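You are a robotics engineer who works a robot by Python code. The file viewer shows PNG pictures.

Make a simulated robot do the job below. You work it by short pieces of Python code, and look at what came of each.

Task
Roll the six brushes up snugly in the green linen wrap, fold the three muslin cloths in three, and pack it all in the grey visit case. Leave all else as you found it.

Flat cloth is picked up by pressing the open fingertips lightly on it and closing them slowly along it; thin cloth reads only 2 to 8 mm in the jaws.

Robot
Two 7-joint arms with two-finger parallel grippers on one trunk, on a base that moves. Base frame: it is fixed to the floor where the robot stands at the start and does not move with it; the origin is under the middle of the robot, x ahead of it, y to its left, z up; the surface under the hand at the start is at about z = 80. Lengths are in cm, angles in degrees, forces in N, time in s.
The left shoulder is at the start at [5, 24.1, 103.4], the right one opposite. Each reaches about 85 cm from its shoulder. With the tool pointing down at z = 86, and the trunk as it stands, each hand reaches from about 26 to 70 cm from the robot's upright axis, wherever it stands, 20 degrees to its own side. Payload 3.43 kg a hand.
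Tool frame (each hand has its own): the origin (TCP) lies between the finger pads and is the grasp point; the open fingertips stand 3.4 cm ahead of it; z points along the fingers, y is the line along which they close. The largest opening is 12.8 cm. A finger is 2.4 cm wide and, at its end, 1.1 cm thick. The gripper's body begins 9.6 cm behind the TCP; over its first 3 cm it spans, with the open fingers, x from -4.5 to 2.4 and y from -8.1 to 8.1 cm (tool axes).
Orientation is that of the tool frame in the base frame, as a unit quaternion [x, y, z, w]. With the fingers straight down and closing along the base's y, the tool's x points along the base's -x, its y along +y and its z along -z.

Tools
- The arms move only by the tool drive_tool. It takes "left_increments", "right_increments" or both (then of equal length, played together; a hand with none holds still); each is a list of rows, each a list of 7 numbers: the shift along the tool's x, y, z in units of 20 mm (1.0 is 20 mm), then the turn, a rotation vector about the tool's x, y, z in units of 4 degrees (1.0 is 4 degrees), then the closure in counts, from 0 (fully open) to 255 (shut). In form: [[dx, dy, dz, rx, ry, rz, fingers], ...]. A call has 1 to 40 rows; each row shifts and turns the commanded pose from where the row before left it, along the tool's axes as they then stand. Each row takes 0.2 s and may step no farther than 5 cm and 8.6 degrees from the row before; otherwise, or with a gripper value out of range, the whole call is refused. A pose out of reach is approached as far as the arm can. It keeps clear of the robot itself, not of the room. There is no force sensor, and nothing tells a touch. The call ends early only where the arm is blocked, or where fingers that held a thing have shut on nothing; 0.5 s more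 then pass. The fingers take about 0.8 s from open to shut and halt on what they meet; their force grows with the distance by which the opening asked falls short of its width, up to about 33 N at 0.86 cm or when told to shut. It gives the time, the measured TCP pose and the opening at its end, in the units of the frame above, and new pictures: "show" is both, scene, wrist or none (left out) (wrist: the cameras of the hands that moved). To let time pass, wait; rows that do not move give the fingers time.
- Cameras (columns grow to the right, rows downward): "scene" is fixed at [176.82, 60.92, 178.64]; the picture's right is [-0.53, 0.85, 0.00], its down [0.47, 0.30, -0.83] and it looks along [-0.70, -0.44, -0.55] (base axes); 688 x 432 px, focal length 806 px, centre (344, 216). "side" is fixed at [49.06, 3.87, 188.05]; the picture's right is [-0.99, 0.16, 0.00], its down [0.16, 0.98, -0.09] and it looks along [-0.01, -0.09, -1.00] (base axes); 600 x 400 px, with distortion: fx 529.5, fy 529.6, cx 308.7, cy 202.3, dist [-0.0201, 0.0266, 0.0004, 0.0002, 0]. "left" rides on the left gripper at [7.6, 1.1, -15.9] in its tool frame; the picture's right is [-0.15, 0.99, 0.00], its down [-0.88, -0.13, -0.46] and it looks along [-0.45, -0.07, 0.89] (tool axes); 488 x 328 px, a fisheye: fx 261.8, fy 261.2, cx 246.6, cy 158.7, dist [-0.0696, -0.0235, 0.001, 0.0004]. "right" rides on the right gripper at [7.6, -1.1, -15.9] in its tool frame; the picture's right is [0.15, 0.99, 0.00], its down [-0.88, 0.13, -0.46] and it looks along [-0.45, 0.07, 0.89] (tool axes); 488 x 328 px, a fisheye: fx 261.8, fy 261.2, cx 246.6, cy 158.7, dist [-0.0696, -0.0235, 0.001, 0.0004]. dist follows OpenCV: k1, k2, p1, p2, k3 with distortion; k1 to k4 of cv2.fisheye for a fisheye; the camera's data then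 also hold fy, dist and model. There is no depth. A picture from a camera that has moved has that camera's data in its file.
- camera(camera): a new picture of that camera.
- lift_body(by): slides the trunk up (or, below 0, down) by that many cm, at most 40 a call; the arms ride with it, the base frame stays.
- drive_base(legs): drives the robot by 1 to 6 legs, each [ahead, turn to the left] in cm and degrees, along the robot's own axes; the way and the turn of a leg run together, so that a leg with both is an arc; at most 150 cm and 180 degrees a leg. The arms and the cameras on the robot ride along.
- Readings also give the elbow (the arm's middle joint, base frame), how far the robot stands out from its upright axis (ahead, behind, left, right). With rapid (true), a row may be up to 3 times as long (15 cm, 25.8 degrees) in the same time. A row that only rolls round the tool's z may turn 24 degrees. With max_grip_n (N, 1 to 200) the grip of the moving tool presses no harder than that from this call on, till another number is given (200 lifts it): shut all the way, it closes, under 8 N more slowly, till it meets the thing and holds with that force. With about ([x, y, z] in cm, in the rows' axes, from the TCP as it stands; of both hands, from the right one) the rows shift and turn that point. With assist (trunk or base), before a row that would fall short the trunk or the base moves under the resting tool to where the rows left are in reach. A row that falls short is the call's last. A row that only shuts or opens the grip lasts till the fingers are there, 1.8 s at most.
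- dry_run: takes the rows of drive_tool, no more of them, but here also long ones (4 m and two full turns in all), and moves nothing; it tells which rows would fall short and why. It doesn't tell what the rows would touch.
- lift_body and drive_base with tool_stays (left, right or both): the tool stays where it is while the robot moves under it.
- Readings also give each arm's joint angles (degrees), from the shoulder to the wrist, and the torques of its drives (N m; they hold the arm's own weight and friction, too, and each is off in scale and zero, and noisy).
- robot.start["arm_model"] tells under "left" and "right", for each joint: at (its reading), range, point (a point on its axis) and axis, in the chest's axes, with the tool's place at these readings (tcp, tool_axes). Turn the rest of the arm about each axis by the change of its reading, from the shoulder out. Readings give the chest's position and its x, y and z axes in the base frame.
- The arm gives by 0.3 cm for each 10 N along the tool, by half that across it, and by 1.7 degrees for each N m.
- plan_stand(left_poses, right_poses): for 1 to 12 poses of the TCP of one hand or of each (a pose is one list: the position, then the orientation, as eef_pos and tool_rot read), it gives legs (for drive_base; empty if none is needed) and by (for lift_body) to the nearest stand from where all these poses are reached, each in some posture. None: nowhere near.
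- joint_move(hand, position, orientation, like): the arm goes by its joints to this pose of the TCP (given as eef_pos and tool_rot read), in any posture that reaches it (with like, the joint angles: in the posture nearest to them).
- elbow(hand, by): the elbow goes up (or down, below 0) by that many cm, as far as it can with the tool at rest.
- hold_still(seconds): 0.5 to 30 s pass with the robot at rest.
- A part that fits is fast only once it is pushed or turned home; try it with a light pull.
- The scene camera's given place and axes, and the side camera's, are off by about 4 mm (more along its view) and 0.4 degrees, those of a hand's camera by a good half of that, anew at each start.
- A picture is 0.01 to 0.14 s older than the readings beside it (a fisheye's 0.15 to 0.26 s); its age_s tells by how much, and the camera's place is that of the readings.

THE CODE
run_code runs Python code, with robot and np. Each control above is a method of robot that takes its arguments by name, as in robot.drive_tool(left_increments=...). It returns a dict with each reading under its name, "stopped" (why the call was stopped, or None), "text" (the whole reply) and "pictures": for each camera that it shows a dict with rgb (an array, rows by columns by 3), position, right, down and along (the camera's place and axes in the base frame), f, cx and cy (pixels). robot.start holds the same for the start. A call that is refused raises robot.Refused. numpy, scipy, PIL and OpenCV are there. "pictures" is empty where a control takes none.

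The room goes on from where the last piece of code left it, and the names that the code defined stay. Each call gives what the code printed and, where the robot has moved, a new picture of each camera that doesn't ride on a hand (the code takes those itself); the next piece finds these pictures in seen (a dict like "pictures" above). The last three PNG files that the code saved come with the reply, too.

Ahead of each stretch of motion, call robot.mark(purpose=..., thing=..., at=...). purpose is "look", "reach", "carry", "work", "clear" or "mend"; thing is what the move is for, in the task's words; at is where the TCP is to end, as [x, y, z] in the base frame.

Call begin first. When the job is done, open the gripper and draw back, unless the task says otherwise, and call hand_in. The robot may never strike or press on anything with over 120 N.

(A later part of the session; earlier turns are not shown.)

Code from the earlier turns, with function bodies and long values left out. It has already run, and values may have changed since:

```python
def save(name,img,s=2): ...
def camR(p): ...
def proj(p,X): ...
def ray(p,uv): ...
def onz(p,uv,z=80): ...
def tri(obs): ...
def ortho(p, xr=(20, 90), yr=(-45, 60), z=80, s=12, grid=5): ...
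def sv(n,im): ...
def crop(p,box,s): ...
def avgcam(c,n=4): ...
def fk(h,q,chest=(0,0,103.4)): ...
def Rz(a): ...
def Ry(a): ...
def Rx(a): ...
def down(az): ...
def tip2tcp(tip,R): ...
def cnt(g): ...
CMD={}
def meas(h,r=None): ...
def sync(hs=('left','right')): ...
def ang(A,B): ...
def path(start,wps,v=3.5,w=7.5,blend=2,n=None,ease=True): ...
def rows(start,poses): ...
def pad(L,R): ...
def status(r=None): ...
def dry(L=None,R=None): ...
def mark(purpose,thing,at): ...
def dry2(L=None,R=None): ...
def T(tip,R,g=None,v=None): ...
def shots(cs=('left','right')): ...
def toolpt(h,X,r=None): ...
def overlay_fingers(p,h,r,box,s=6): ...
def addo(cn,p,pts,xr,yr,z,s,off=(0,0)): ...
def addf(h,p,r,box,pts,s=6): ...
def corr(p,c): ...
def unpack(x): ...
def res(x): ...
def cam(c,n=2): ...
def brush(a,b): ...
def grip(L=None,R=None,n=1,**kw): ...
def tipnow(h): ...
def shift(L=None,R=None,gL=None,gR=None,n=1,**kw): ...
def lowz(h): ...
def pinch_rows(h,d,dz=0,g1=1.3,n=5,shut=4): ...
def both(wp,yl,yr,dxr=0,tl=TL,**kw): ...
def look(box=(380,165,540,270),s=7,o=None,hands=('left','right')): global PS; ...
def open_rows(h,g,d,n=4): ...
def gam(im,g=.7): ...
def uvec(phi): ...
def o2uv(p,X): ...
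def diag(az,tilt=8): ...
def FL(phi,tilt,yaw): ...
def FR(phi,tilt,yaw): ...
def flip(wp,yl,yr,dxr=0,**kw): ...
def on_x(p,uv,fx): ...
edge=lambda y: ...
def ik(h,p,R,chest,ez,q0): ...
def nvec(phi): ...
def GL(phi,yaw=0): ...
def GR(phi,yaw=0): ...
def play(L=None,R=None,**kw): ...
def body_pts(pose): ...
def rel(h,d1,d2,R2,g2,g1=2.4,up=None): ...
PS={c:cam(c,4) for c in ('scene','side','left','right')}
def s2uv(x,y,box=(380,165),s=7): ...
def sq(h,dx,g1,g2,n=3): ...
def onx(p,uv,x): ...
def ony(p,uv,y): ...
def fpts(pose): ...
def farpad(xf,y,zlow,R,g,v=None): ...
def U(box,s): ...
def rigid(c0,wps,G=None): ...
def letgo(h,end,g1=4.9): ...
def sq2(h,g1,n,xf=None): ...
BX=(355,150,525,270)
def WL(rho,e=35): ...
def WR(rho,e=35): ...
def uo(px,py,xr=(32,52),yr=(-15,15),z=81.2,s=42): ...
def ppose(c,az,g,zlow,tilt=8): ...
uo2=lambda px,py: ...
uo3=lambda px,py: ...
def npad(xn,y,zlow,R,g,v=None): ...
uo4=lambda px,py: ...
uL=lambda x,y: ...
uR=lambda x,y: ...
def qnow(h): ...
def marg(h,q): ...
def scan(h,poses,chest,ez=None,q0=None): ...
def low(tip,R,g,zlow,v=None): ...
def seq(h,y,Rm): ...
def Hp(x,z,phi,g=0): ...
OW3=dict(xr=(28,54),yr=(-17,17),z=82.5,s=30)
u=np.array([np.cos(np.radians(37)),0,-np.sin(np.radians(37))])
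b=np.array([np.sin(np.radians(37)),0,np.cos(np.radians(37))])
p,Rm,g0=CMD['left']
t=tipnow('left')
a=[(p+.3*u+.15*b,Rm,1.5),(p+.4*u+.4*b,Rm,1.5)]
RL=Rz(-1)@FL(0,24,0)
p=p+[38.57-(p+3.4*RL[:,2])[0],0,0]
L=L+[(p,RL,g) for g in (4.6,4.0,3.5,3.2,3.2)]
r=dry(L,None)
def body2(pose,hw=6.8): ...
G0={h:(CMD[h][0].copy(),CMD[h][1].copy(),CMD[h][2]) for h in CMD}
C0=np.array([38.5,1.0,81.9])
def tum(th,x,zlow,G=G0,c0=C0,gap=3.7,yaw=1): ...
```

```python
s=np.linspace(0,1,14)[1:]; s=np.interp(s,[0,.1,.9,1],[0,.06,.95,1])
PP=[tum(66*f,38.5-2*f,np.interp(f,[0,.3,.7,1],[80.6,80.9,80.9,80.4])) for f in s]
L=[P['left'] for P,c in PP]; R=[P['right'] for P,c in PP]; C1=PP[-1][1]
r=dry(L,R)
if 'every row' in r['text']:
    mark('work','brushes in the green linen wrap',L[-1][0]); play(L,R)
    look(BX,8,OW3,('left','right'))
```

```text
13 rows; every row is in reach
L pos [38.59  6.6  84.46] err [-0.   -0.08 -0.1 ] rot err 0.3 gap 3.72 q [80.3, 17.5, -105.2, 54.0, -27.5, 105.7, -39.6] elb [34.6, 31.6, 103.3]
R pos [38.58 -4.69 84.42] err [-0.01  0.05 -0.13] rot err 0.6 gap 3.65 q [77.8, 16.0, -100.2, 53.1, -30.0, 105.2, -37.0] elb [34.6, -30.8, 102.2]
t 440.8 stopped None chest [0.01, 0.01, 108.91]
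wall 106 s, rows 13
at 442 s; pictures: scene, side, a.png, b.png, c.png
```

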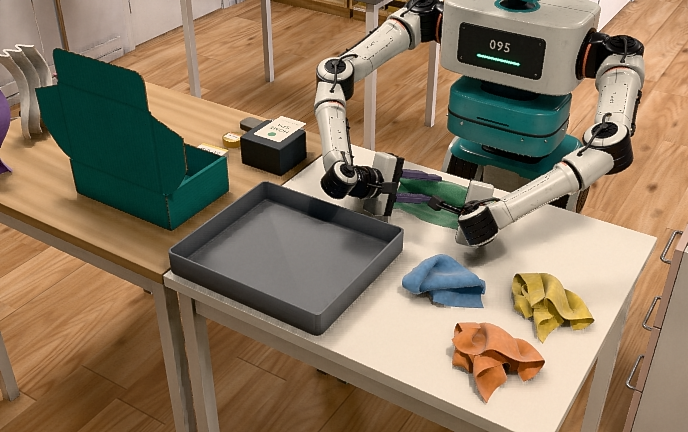

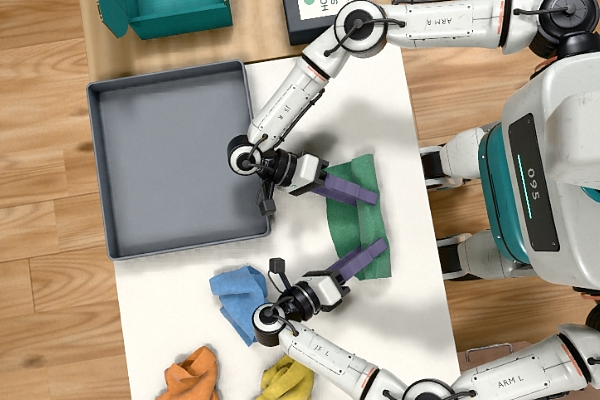

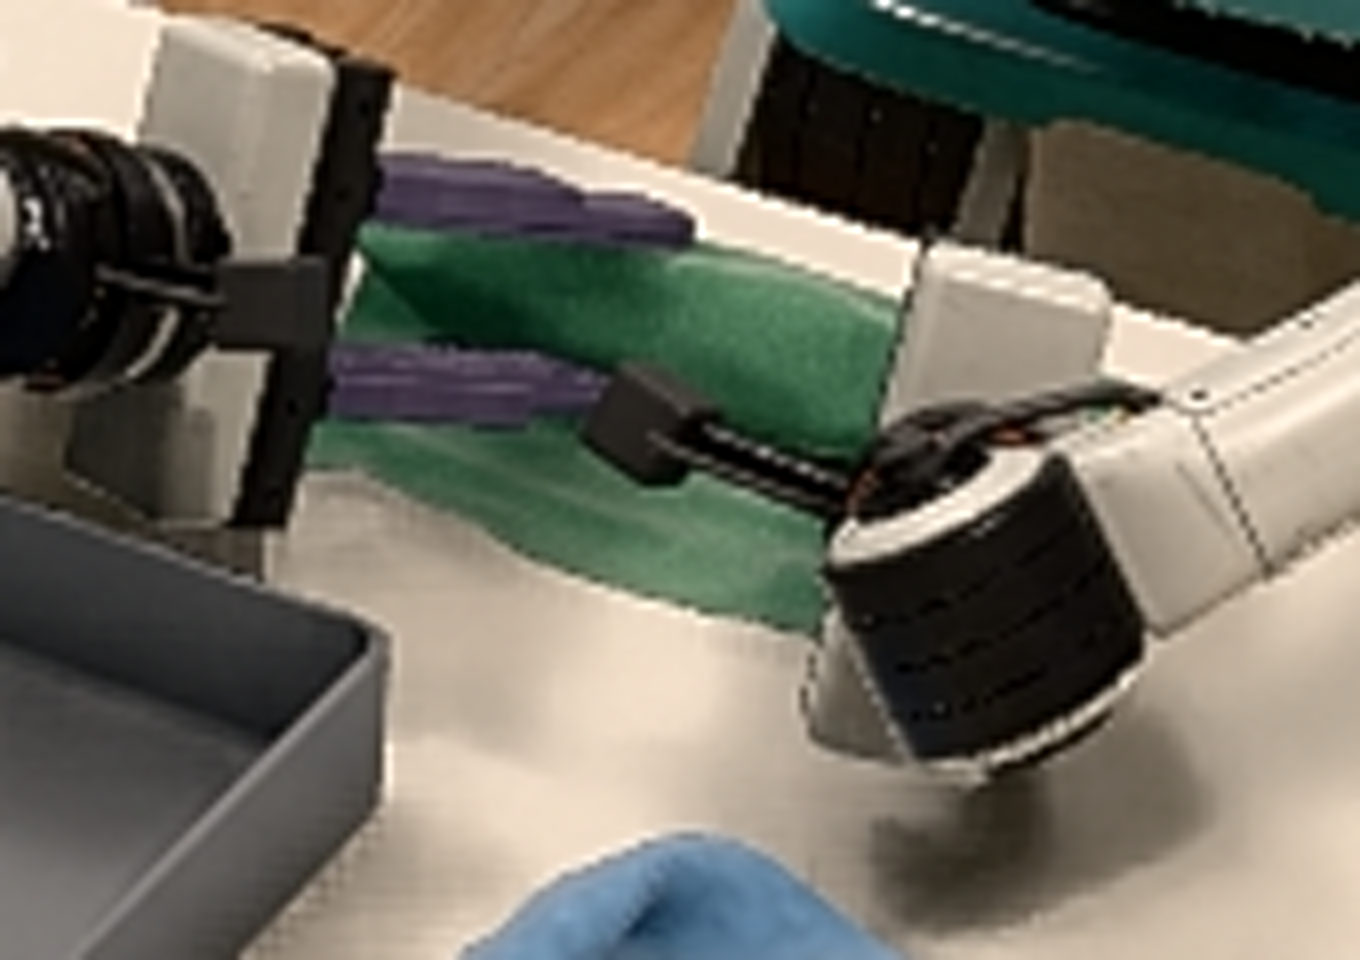

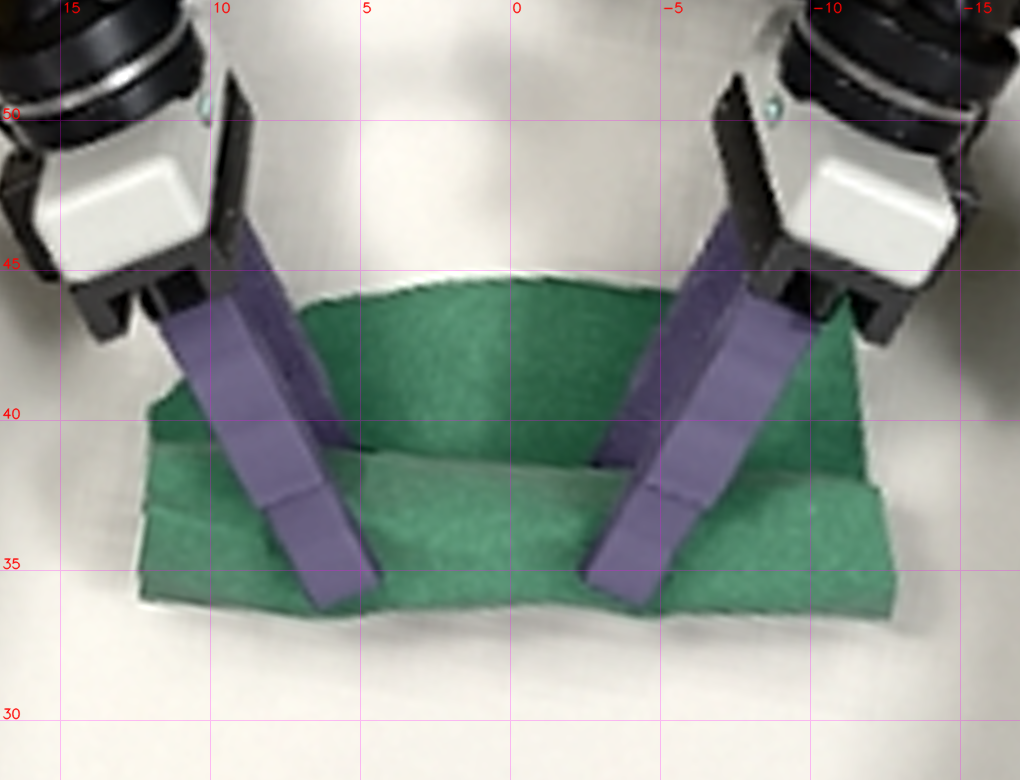

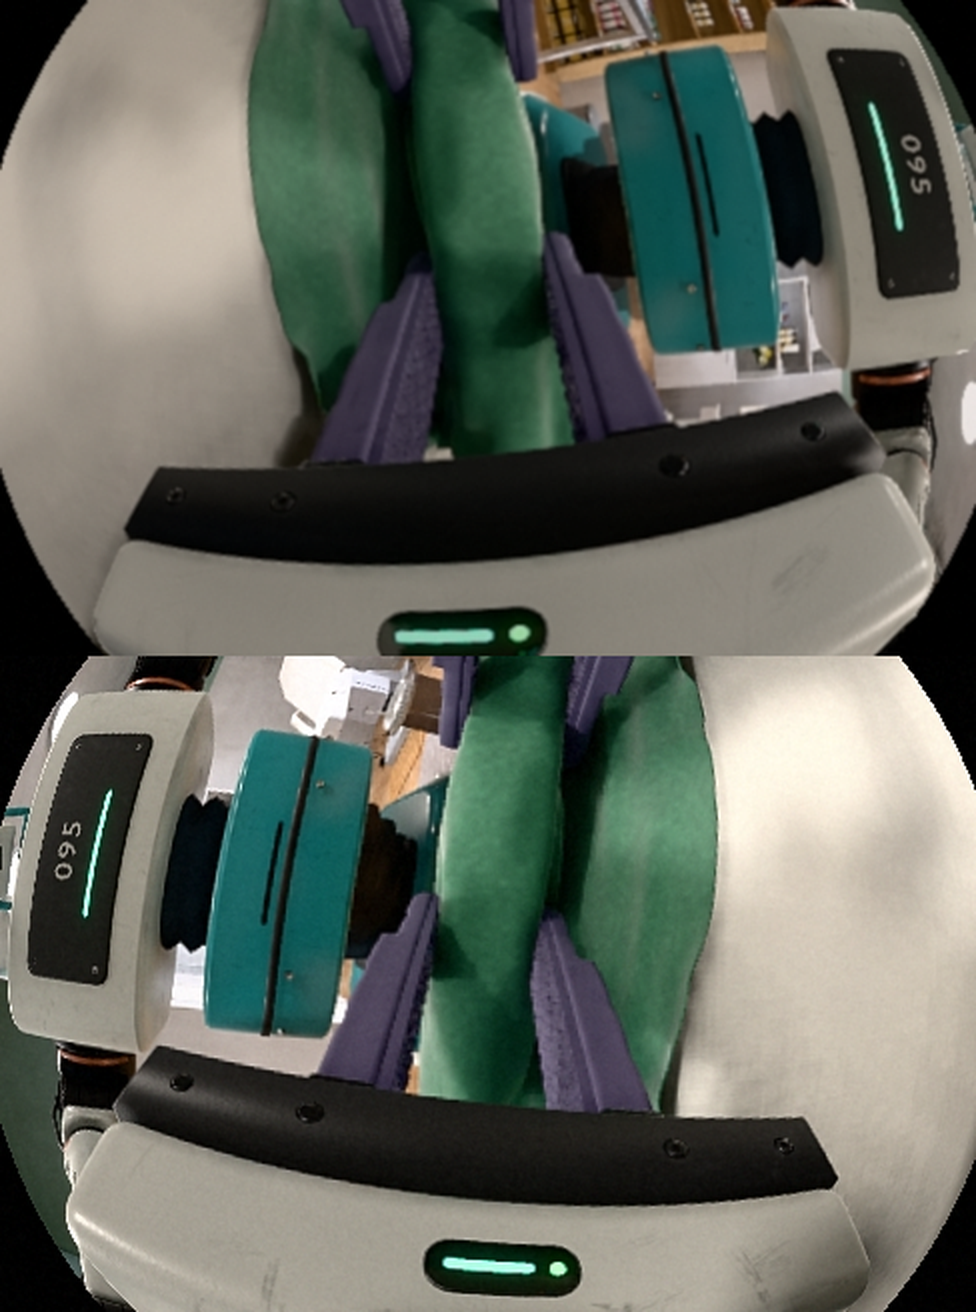

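```python
def rp(h,C,th,d,y,g,off=0,tilt=25,v=None):
    "pose round the roll's centre C: pitch th, fingertip centre d from C along the tool's in-plane axis, off along the closing axis"
    F=FL if h=='left' else FR; R=F(th,tilt,0); tip=np.array([C[0],y,C[2]])+Ry(th)@[off,0,d]
    return T(tip,R,g,v)
def loc(h,C,th): return Ry(th).T@(tipnow(h)-C)
print(C1,loc('left',C1,66),loc('right',C1,66))
def swing(h,C,th,y,g0,g1,g2,dend=3.4,offend=0,rad=3.8,th2=None):
    l=loc(h,C,th); y0=tipnow(h)[1]; sg=1 if h=='left' else -1; th2=th-90 if th2 is None else th2
    p,Rm,_=CMD[h]; e1=Ry(th)@[1,0,0]; sh=-(g1-g0)/2+.17
    a=[(p+e1*sh*.3,Rm,g0+.25),(p+e1*sh,Rm,g1)]
    o=l[0]+sh
    wp=[rp(h,C,th,2.3,y0+sg*1.0,g1,o,v=1.1),rp(h,C,th-12,rad,y0+sg*1.0,g1,o*.7),rp(h,C,(th+th2)/2,rad+.2,(y0+y)/2+sg*.5,g1,0),rp(h,C,th2+10,rad,y+sg*.3,g2,0),rp(h,C,th2,dend,y+sg*.3,g2,offend)]
    return a+path(a[-1],wp,blend=1.3,w=7.5)
L=swing('left',C1,66,4.8,3.72,4.6,3.9)
r=dry(L+[rp('left',C1,-24,-1.45,4.8,3.6)],None)
print([round(fpts(x)[:,2].min(),2) for x in L]); print([round(body2(x)[:,2].min(),1) for x in L])
if 'every row' in r['text']:
    mark('reach','brushes in the green linen wrap',L[-1][0]); play(L,None)
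    look(BX,8,OW3,('left','right'))
```

```text
[36.5         1.         83.61920157] [-0.00505601  4.30056676 -0.81191603] [-0.00494247 -4.30074128 -0.79285809]
20 rows; left hand would fall short: row 19 (row 19: joint 4 at its end (1 is at the shoulder); short by 0.4 cm and 2.0 degrees; another posture of the arm reaches the last pose; with assist the robot looks for a place from which the rows are in reach)
[np.float64(80.35), np.float64(80.24), np.float64(80.39), np.float64(80.78), np.float64(81.19), np.float64(81.72), np.float64(82.55), np.float64(83.2), np.float64(83.7), np.float64(84.27), np.float64(84.92), np.float64(85.56), np.float64(85.95), np.float64(86.3), np.float64(86.67), np.float64(86.32), np.float64(85.93), np.float64(85.28), np.float64(85.02)]
[np.float64(81.2), np.float64(81.4), np.float64(81.6), np.float64(81.9), np.float64(82.3), np.float64(83.3), np.float64(85.3), np.float64(87.3), np.float64(89.0), np.float64(90.7), np.float64(92.4), np.float64(94.0), np.float64(95.2), np.float64(96.2), np.float64(97.0), np.float64(96.1), np.float64(95.0), np.float64(93.6), np.float64(93.0)]
at 445 s; pictures: scene, side
```

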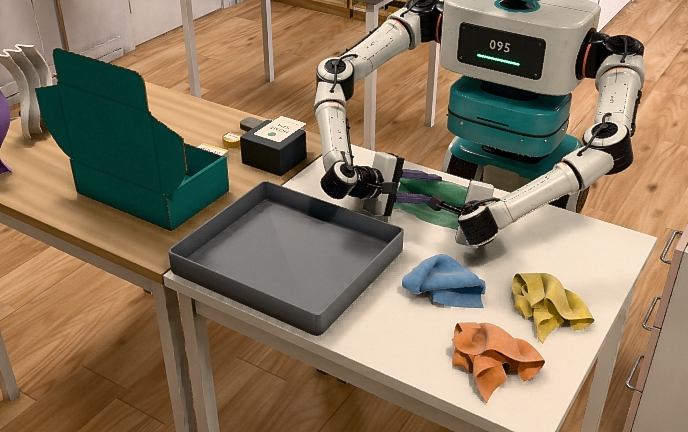

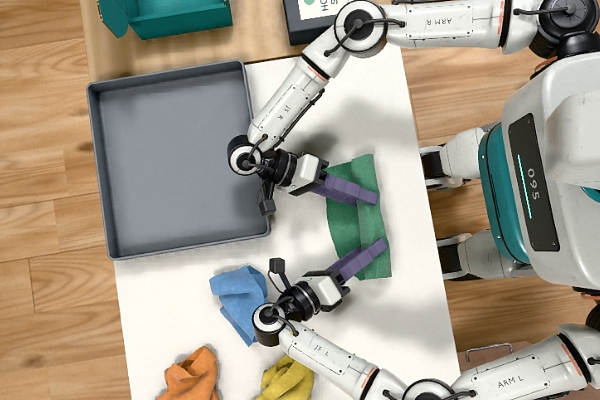

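```python
def swing(h,C,th,y,g0,g1,g2,dend=3.3,offend=0,rad=3.8,th2=None,t0=25,t1=21):
    l=loc(h,C,th); y0=tipnow(h)[1]; sg=1 if h=='left' else -1; th2=th-90 if th2 is None else th2
    p,Rm,_=CMD[h]; e1=Ry(th)@[1,0,0]; sh=-(g1-g0)/2+.15
    a=[(p+e1*sh*.3,Rm,g0+.25),(p+e1*sh,Rm,g1)]
    o=l[0]+sh
    wp=[rp(h,C,th,2.3,y0+sg*1.0,g1,o,t0,v=1.1),rp(h,C,th-12,rad,y0+sg*1.0,g1,o*.7,t0),rp(h,C,(th+th2)/2,rad+.2,(y0+y)/2+sg*.5,g1,0,(t0+t1)/2),rp(h,C,th2+10,rad,y+sg*.2,g2,0,t1),rp(h,C,th2,dend,y,g2,offend,t1)]
    return a+path(a[-1],wp,blend=1.3,w=7.5)
L=swing('left',C1,66,5.2,3.72,4.6,3.9,th2=-22,t0=24,t1=20)
r=dry(L+[rp('left',C1,-24,1.5,5.2,3.6,0,20),rp('left',C1,-24,-1.45,5.2,3.6,0,20)],None)
if 'every row' in r['text']:
    mark('reach','brushes in the green linen wrap',L[-1][0]); play(L,None)
    look(BX,8,OW3,('left','right'))
```

```text
20 rows; every row is in reach
L pos [34.12  6.21 89.48] err [ 0.05 -0.15 -0.16] rot err 0.2 gap 3.91 q [120.3, 39.4, -115.4, 143.1, -108.1, 53.7, 16.7] elb [27.1, 42.4, 120.6]
R pos [38.58 -4.68 84.44] err [-0.01  0.06 -0.11] rot err 0.4 gap 3.65 q [78.6, 16.2, -101.0, 53.7, -29.3, 104.8, -36.9] elb [34.6, -30.9, 102.2]
t 451.8 stopped None chest [0.01, -0.0, 108.62]
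wall 109 s, rows 18
at 453 s; pictures: scene, side, a.png, b.png, c.png
```

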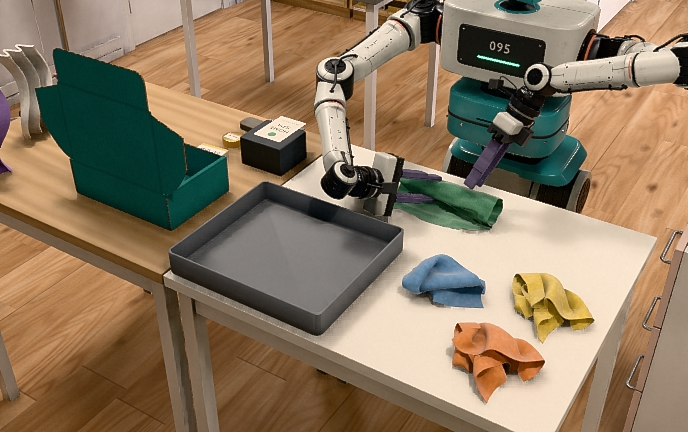

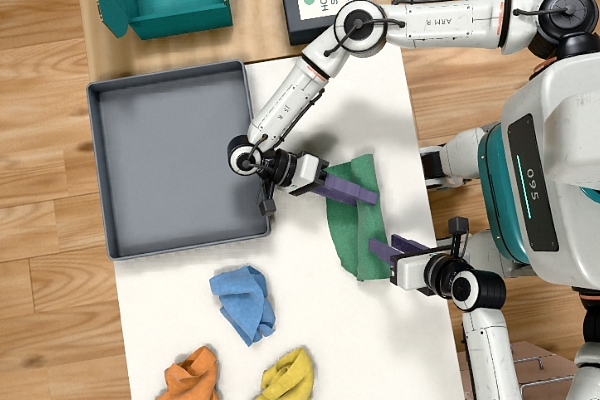

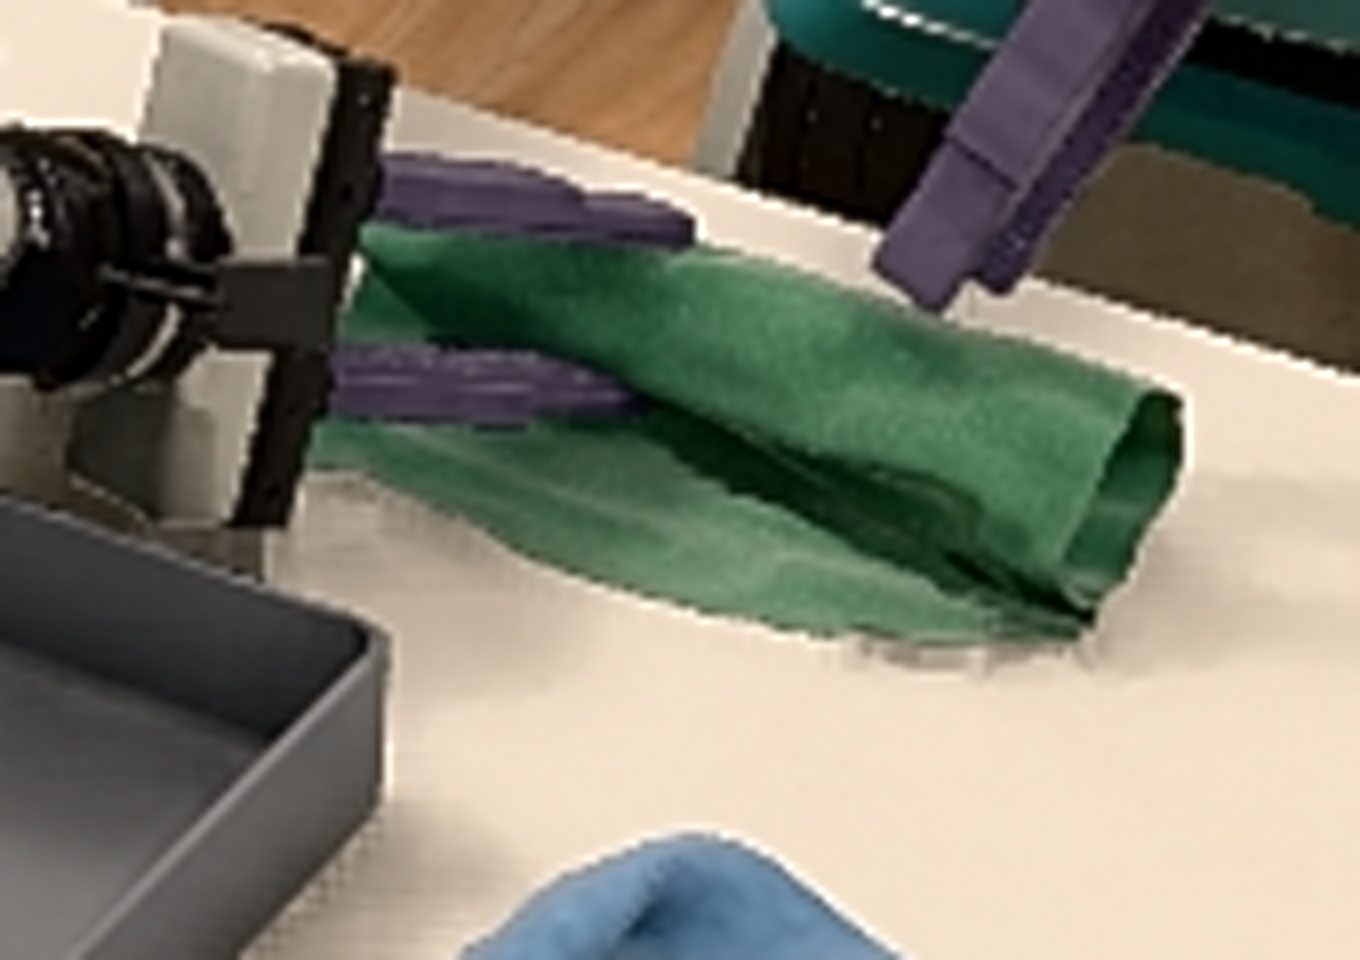

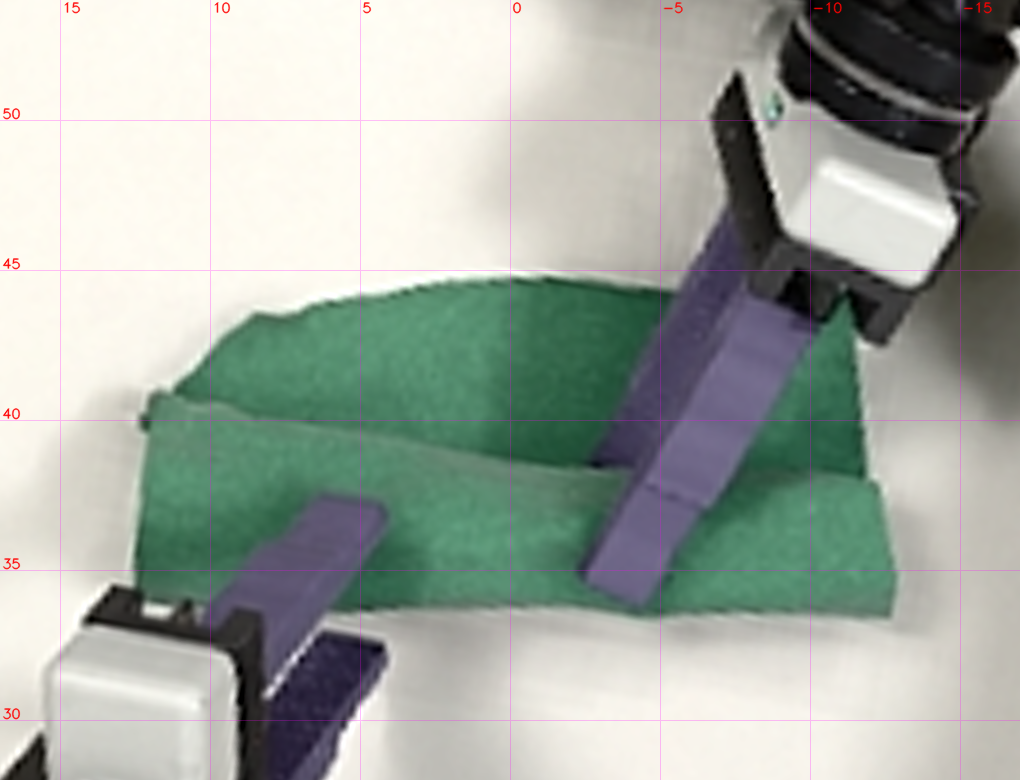

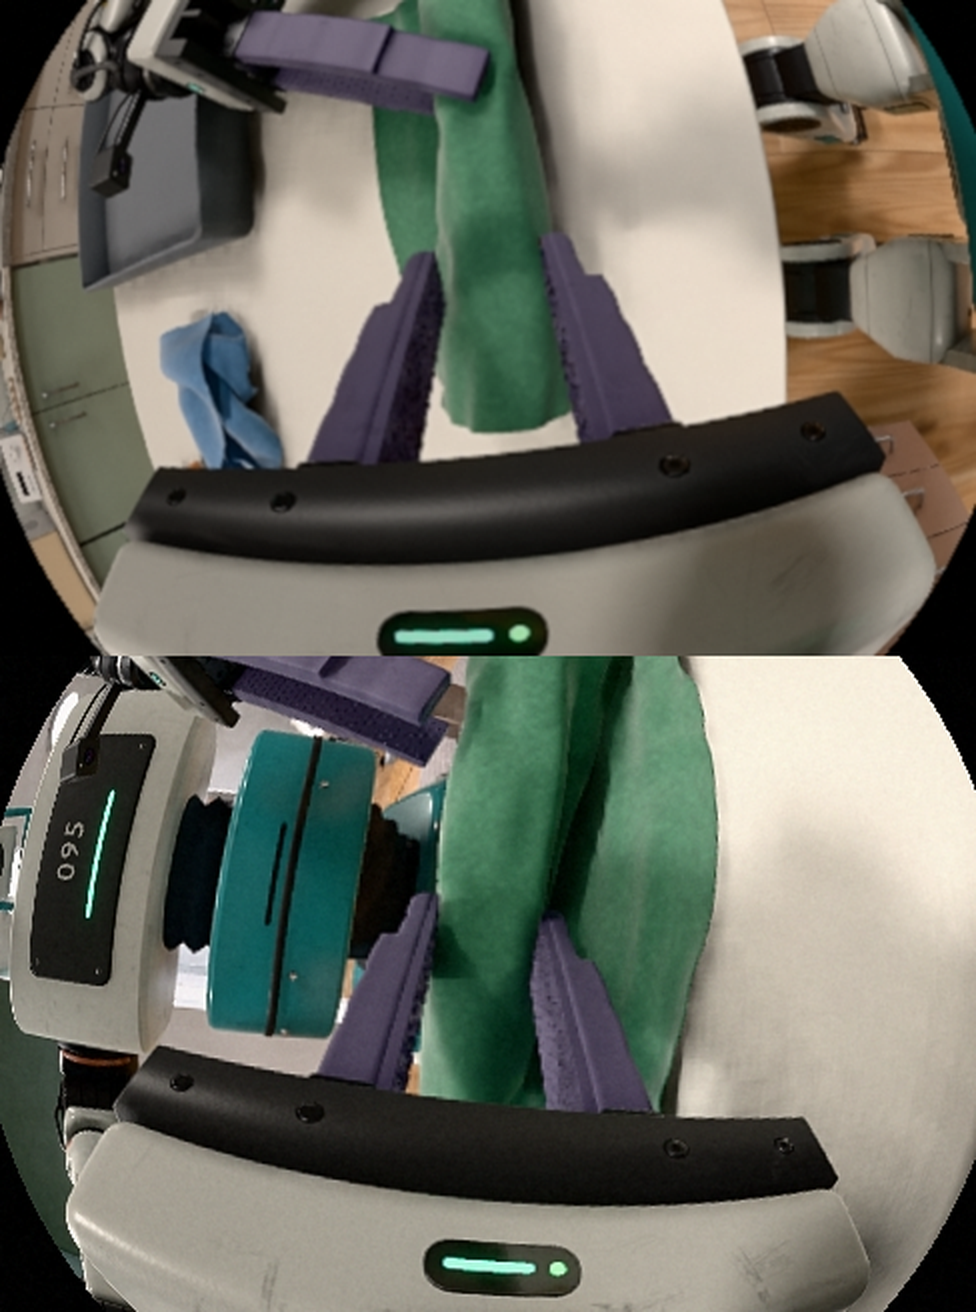

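```python
def inroll(p,uv,C,th,d):
    "point where the ray meets the plane d above C along the tool axis of pitch th; returns (off,y,d)"
    o,dr=ray(p,uv) if isinstance(ray(p,uv),tuple) else (np.array(p['position']),ray(p,uv))
    Q=Ry(th).T; o=Q@(np.asarray(o)-[C[0],0,C[2]]); dr=Q@dr
    return np.round(o+dr*(d-o[2])/dr[2],2)
for uv in ((441,290),(439,240),(438,180),(556,300),(550,230),(540,160)):
    print(uv,[inroll(PS['left'],(uv[0]/2,uv[1]/2),C1,-24,d) for d in (1.5,0,-1.5)])
sv('a.png',gam(crop(PS['scene'],(430,185,515,245),14)))
sv('b.png',gam(crop(PS['right'],(200,0,370,170),6)))
```

```text
Traceback (most recent call last):
  File "code163", line 7, in <module>
    print(uv,[inroll(PS['left'],(uv[0]/2,uv[1]/2),C1,-24,d) for d in (1.5,0,-1.5)])
              ~~~~~~^^^^^^^^^^^^^^^^^^^^^^^^^^^^^^^^^^^^^^^
  File "code163", line 4, in inroll
    Q=Ry(th).T; o=Q@(np.asarray(o)-[C[0],0,C[2]]); dr=Q@dr
                                                      ~^~~
ValueError: matmul: Input operand 1 has a mismatch in its core dimension 0, with gufunc signature (n?,k),(k,m?)->(n?,m?) (size 1 is different from 3)
at 453 s; pictures: none, as the robot has not moved
```

```python
def inroll(p,uv,C,th,d):
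    dr=np.asarray(ray(p,uv)).reshape(-1)[-3:]; o=np.array(p['position'])
    Q=Ry(th).T; o=Q@(o-[C[0],0,C[2]]); dr=Q@dr
    return np.round(o+dr*(d-o[2])/dr[2],2)
for uv in ((441,290),(439,240),(438,180),(556,300),(550,230),(540,160)):
    print(uv,[inroll(PS['left'],(uv[0]/2,uv[1]/2),C1,-24,d).tolist() for d in (1.5,0,-1.5)])
sv('a.png',gam(crop(PS['scene'],(430,185,515,245),14)))
sv('b.png',gam(crop(PS['right'],(200,0,370,170),6)))
```

```text
(441, 290) [[2.45, 5.84, 1.5], [2.63, 5.92, 0.0], [2.82, 6.0, -1.5]]
(439, 240) [[2.21, 3.7, 1.5], [2.38, 3.64, 0.0], [2.55, 3.58, -1.5]]
(438, 180) [[1.88, 1.11, 1.5], [2.03, 0.87, 0.0], [2.17, 0.63, -1.5]]
(556, 300) [[-2.36, 6.98, 1.5], [-2.5, 7.14, 0.0], [-2.64, 7.3, -1.5]]
(550, 230) [[-2.53, 3.97, 1.5], [-2.68, 3.93, 0.0], [-2.83, 3.88, -1.5]]
(540, 160) [[-2.57, 0.89, 1.5], [-2.73, 0.63, 0.0], [-2.88, 0.38, -1.5]]
at 453 s; pictures: a.png, b.png
```

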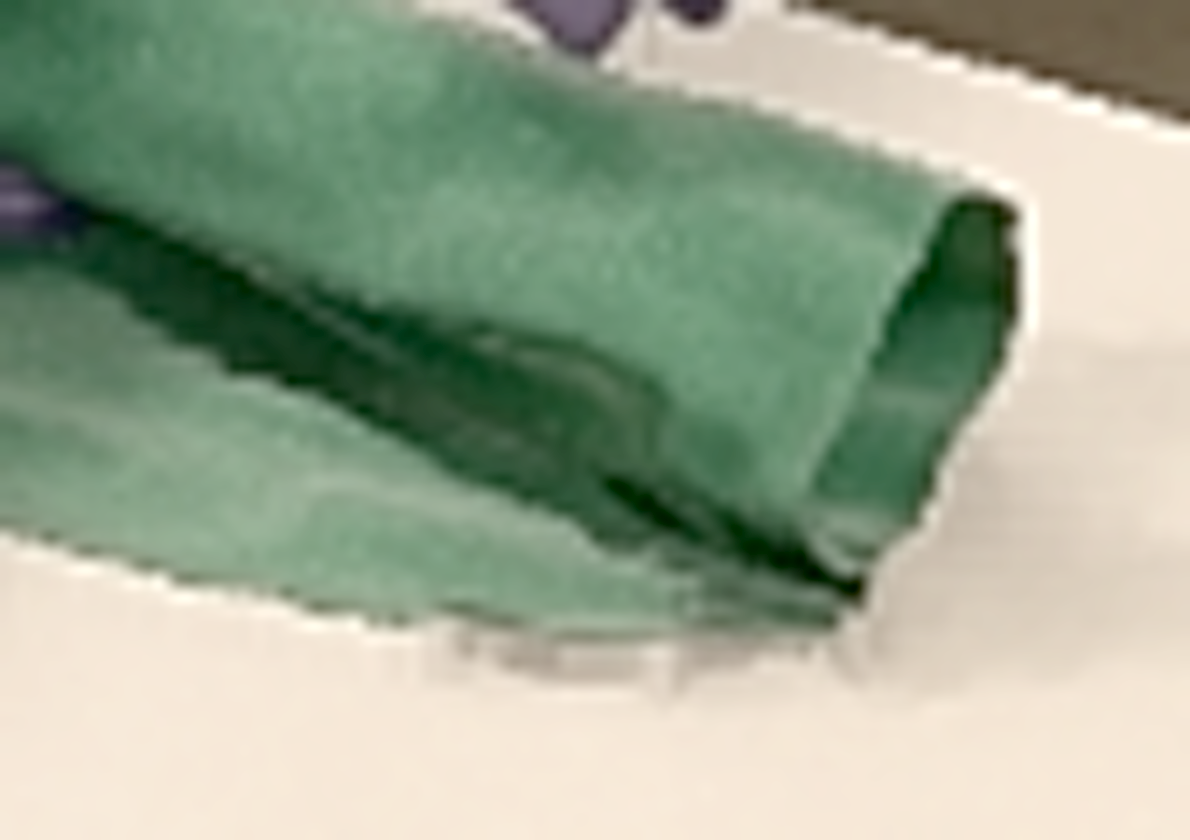

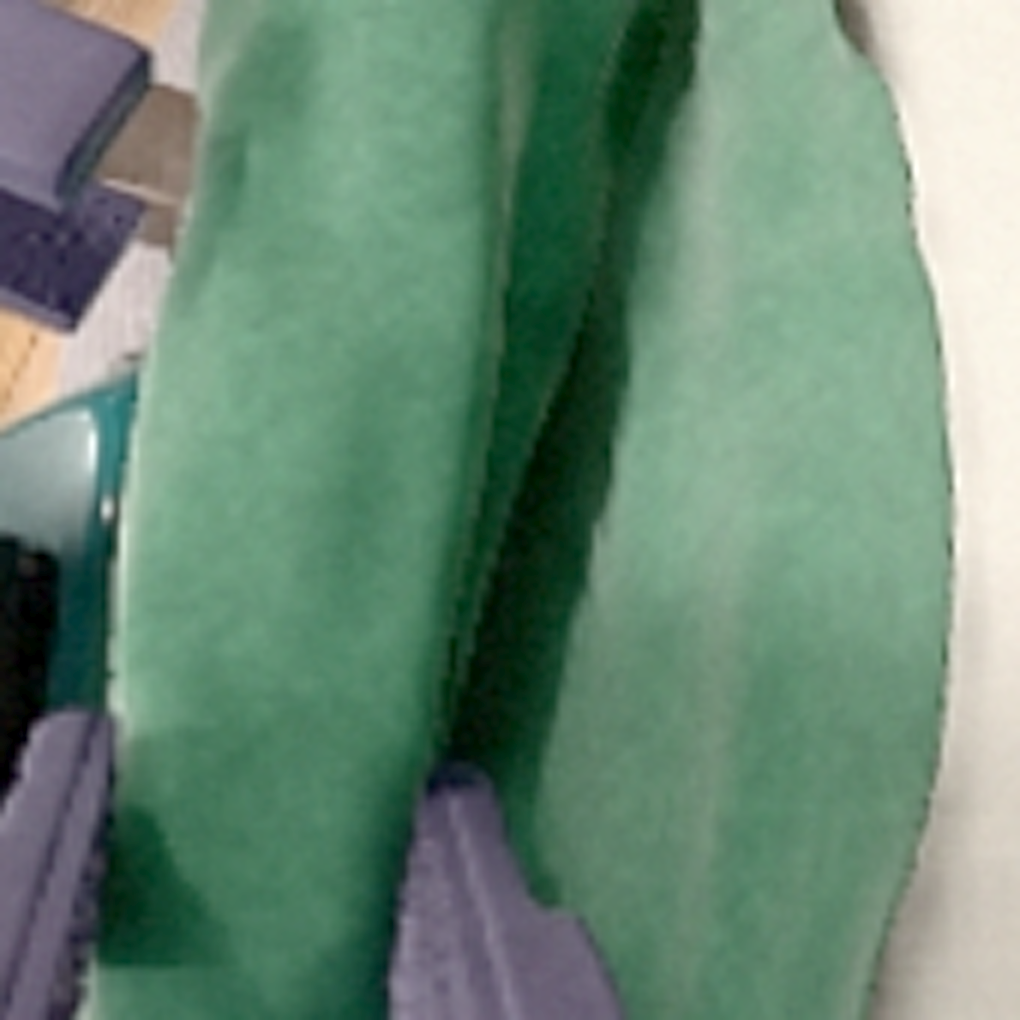

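```python
def UU(box,s,uv): return (box[0]+uv[0]/s,box[1]+uv[1]/s)
for z in (80.4,81.0,81.6):
    print('z',z)
    print(' right',[np.round(onz(PS['right'],UU((200,0,370,170),6,uv),z),1).reshape(-1)[:2].tolist() for uv in ((455,680),(490,570),(520,480),(555,380),(590,280),(608,190),(612,100),(640,15))])
    print(' scene',[np.round(onz(PS['scene'],UU((430,185,515,245),14,uv),z),1).reshape(-1)[:2].tolist() for uv in ((600,478),(690,505),(780,545),(860,580))])
print('hinge right cam')
for z in (82,82.5,83):
    print(z,[np.round(onz(PS['right'],UU((200,0,370,170),6,uv),z),1).reshape(-1)[:2].tolist() for uv in ((450,620),(480,450),(500,300),(515,160),(530,30))])
```

```text
z 80.4
 right [[35.9, -0.9], [36.5, 0.7], [37.0, 2.0], [37.6, 3.4], [38.3, 4.8], [38.6, 6.3], [38.5, 8.0], [39.2, 9.4]]
 scene [[38.7, 7.6], [38.7, 9.1], [38.9, 10.8], [39.2, 12.2]]
z 81.0
 right [[36.8, -1.1], [37.4, 0.4], [37.9, 1.6], [38.5, 3.0], [39.1, 4.4], [39.4, 5.8], [39.3, 7.4], [39.9, 8.7]]
 scene [[39.6, 8.0], [39.5, 9.4], [39.8, 11.1], [40.0, 12.5]]
z 81.6
 right [[37.7, -1.3], [38.3, 0.2], [38.7, 1.3], [39.3, 2.6], [39.9, 3.9], [40.2, 5.2], [40.1, 6.7], [40.7, 8.1]]
 scene [[40.4, 8.3], [40.4, 9.8], [40.6, 11.4], [40.9, 12.8]]
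hinge right cam
82 [[38.1, -0.6], [38.4, 1.7], [38.5, 3.9], [38.5, 6.2], [38.6, 8.5]]
82.5 [[38.9, -0.8], [39.1, 1.4], [39.2, 3.5], [39.3, 5.7], [39.4, 7.9]]
83 [[39.7, -0.9], [39.9, 1.1], [40.0, 3.1], [40.1, 5.2], [40.2, 7.3]]
at 453 s; pictures: none, as the robot has not moved
```

```python
L=path(CMD['left'],[rp('left',C1,-23.5,2.2,5.2,4.5,.25,20,1.2),rp('left',C1,-24,-1.3,5.2,4.4,.3,20,1.0)],blend=1.2)
print([round(fpts(x)[:,2].min(),2) for x in L])
L2=[rp('left',C1+[dx,0,0],-24,-1.35,5.2,g,o,20) for g,o,dx in ((3.9,.25,.15),(3.3,.1,.4),(2.8,0,.65),(2.3,-.03,.8),(1.9,-.03,.8),(1.9,-.03,.8))]
pr,Rr,gr=CMD['right']
R=[CMD['right']]*len(L)+[(pr+[dx,0,0],Rr,gr) for dx in (.15,.4,.65,.8,.8,.8)]
L=L+L2
r=dry(L,R)
if 'every row' in r['text']:
    mark('work','brushes in the green linen wrap',L[-1][0]); play(L,R); C1=C1+[.8,0,0]
    look(BX,8,OW3,('left','right'))
```

```text
[np.float64(84.67), np.float64(83.68), np.float64(82.83), np.float64(81.99), np.float64(81.17), np.float64(80.84)]
12 rows; every row is in reach
L pos [36.77  6.29 85.33] err [ 0.25 -0.07  0.04] rot err 0.9 gap 3.09 q [113.2, 37.5, -120.4, 139.7, -122.3, 52.8, 19.6] elb [29.0, 41.6, 117.7]
R pos [39.2  -4.78 84.32] err [-0.19 -0.04 -0.23] rot err 0.8 gap 3.67 q [78.4, 14.7, -101.0, 50.3, -29.4, 106.8, -37.4] elb [34.8, -30.1, 102.0]
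t 458.6 stopped None chest [-0.0, -0.01, 108.54]
wall 60 s, rows 12
at 460 s; pictures: scene, side, a.png, b.png, c.png
```

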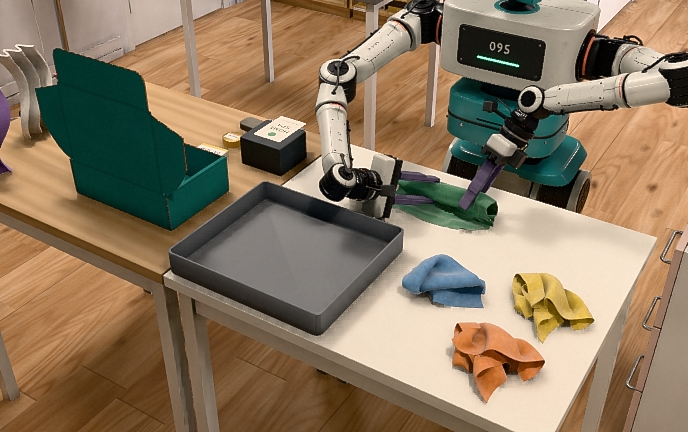

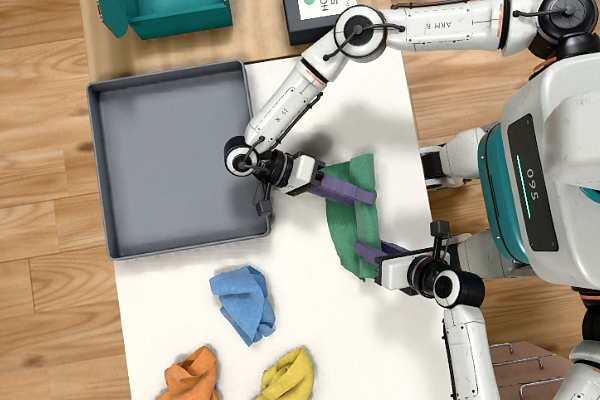

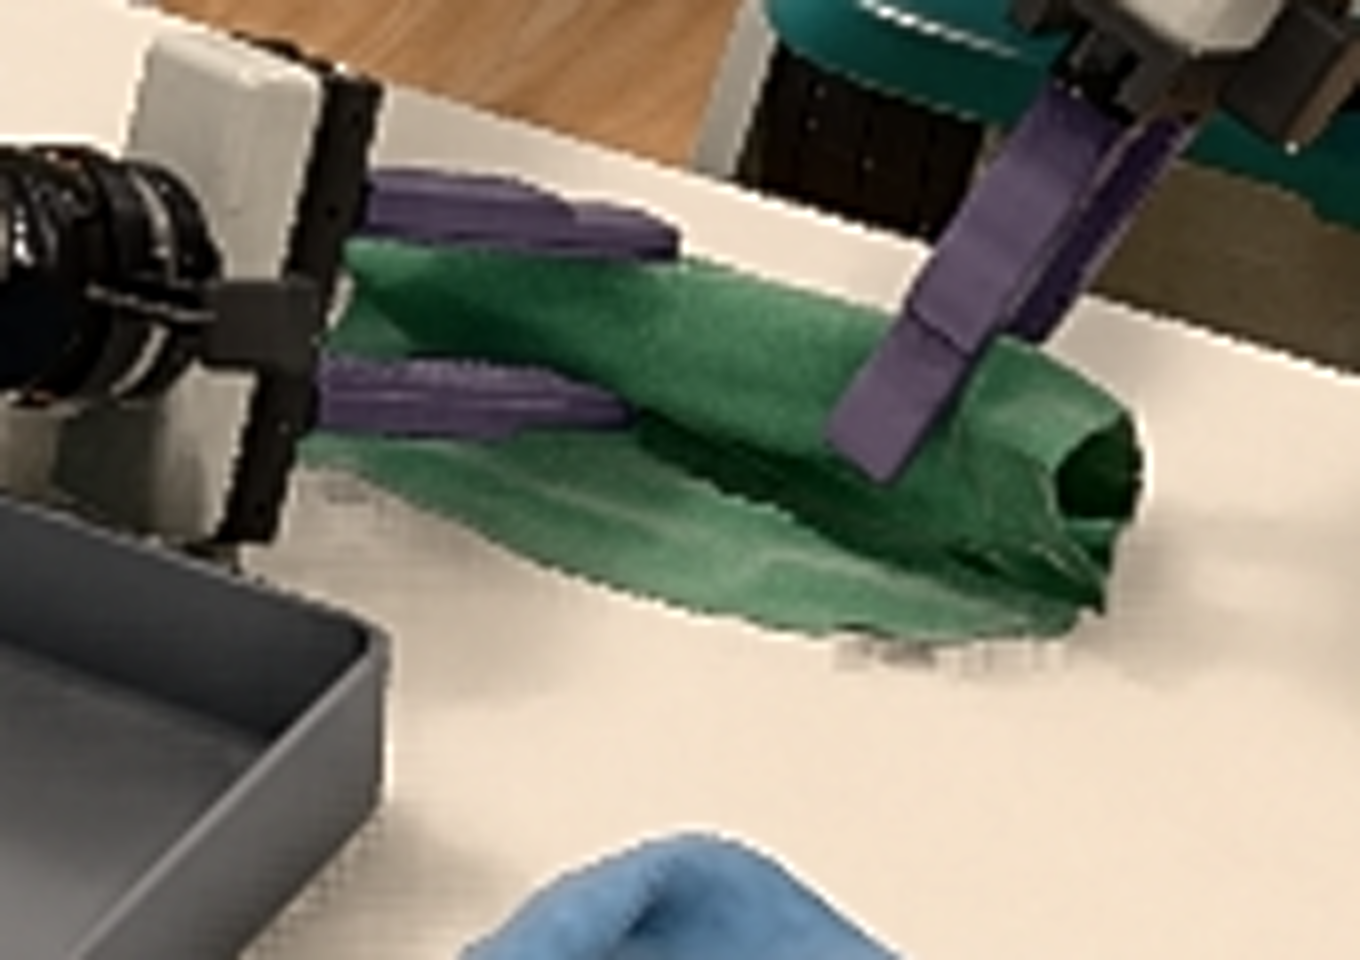

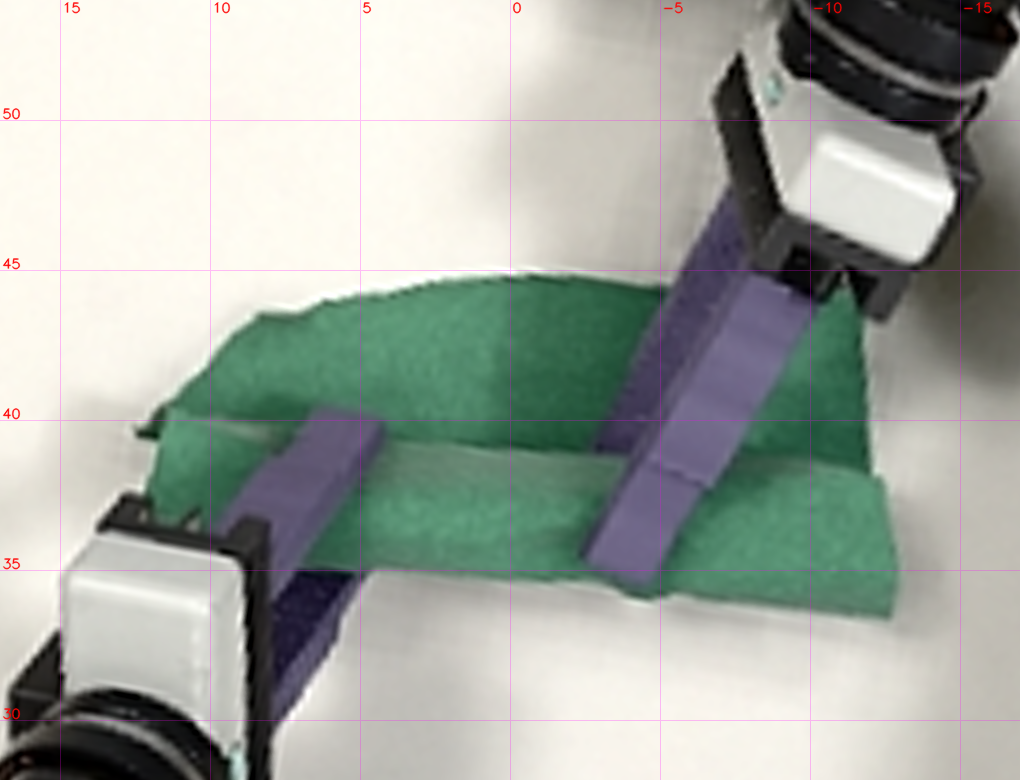

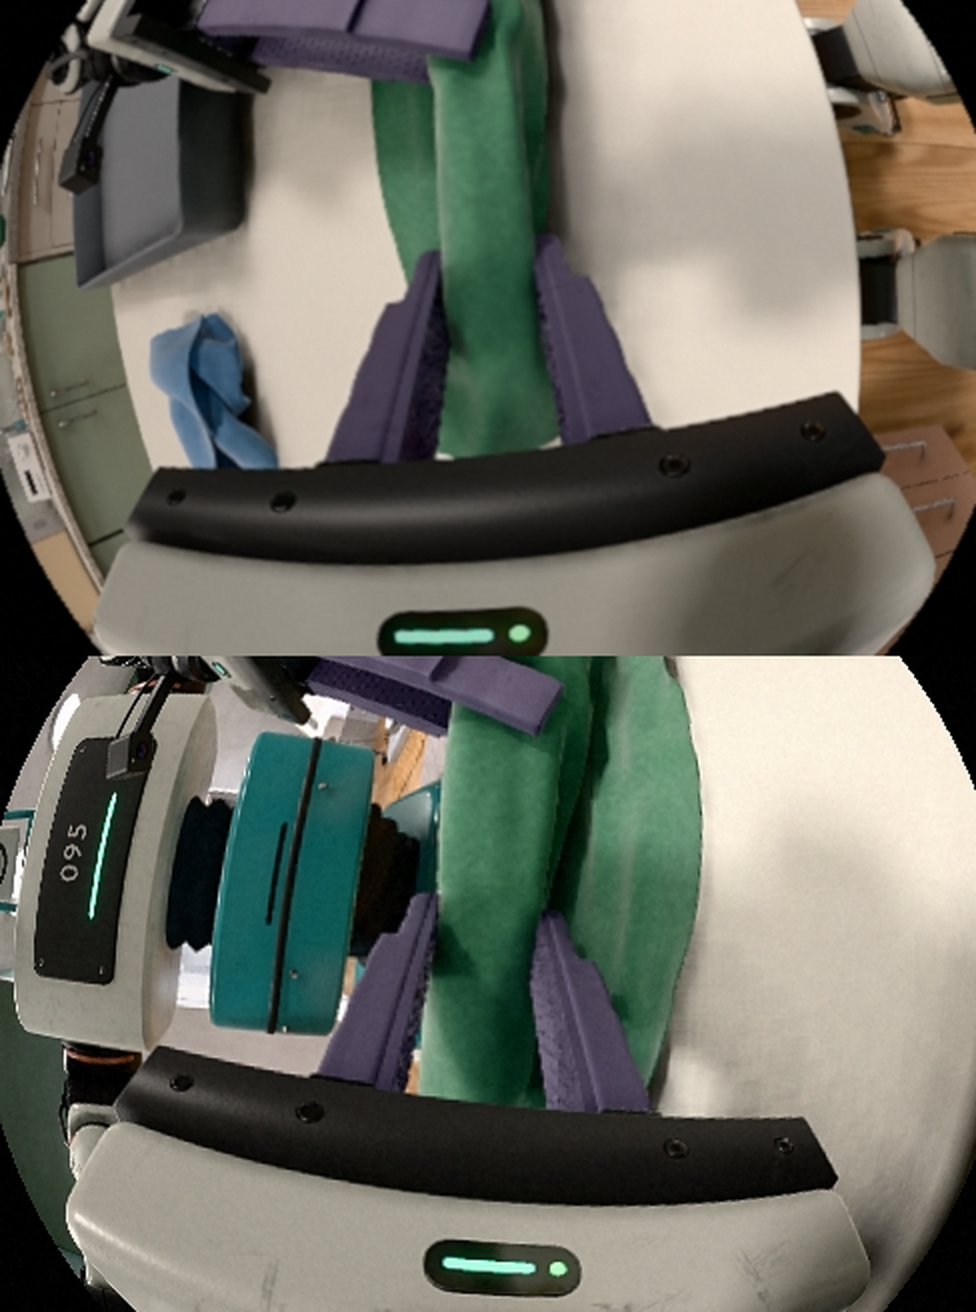

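```python
def caseclear(P):
    m=99
    for x in P:
        for q in np.vstack([body2(x),fpts(x)]):
            if -37<q[1]<-.5:
                dx=max(56.4-q[0],0); dz=max(q[2]-85.3,0); m=min(m,np.hypot(dx,dz))
    return round(m,2)
C1b=C1+Ry(-24)@[.3,0,0]      # roll's centre, corrected
C2=np.array([38.9,1,82.8])
h='right'; l=loc(h,C1,66); y0=tipnow(h)[1]; p,Rm,_=CMD[h]; e1=Ry(66)@[1,0,0]; g0,g1=3.67,4.55; sh=-(g1-g0)/2+.12
a=[(p+e1*sh*.3,Rm,g0+.25),(p+e1*sh,Rm,g1)]; o=l[0]+sh
Cm=lambda f:C1b+(C2-C1b)*[f,0,f**1.3]
R=a+path(a[-1],[rp(h,C1b,65,2.2,y0-1.0,g1,o,25,1.1),rp(h,Cm(.15),52,3.7,y0-1.2,g1,o*.7,24),rp(h,Cm(.7),25,4.0,-4.6,g1,0,22),rp(h,C2,0,3.3,-4.5,4.3,0,21)],blend=1.3,w=6.5)
n=len(R); fs=np.interp(np.arange(1,n+1),[0,6,7,12,14],[0,0,.08,.9,1])
L=[]
for i,f in enumerate(fs):
    C=Cm(f) if i>0 else (C1+C1b)/2
    L.append(rp('left',C,-24*(1-f),-1.35,5.2,1.9,0,20))
print(n,'case',caseclear(R),[round(fpts(x)[:,2].min(),2) for x in R]); print([round(fpts((x[0],x[1],3.1))[:,2].min(),2) for x in L])
print('tip-plane dist',[round(float((Cm(f)-(x[0]+3.4*x[1][:,2]))[[0,2]]@(x[1][[0,2],2]/np.linalg.norm(x[1][[0,2],2]))),2) for f,x in zip(fs,R)])
r=dry(L,R)
```

```text
17 case 0.17 [np.float64(80.39), np.float64(80.3), np.float64(80.47), np.float64(80.88), np.float64(81.31), np.float64(81.78), np.float64(82.43), np.float64(83.08), np.float64(83.47), np.float64(83.85), np.float64(84.28), np.float64(84.75), np.float64(85.01), np.float64(85.16), np.float64(85.35), np.float64(85.57), np.float64(85.67)]
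[np.float64(80.99), np.float64(81.06), np.float64(81.06), np.float64(81.06), np.float64(81.06), np.float64(81.06), np.float64(81.08), np.float64(81.09), np.float64(81.09), np.float64(81.08), np.float64(81.07), np.float64(81.05), np.float64(81.05), np.float64(81.04), np.float64(81.04), np.float64(81.04), np.float64(81.04)]
tip-plane dist [-1.09, -1.09, -0.7, 0.27, 1.28, 2.23, 2.95, 3.5, 3.59, 3.64, 3.78, 4.0, 3.92, 3.69, 3.48, 3.34, 3.3]
17 rows; every row is in reach
at 462 s; pictures: scene, side
```

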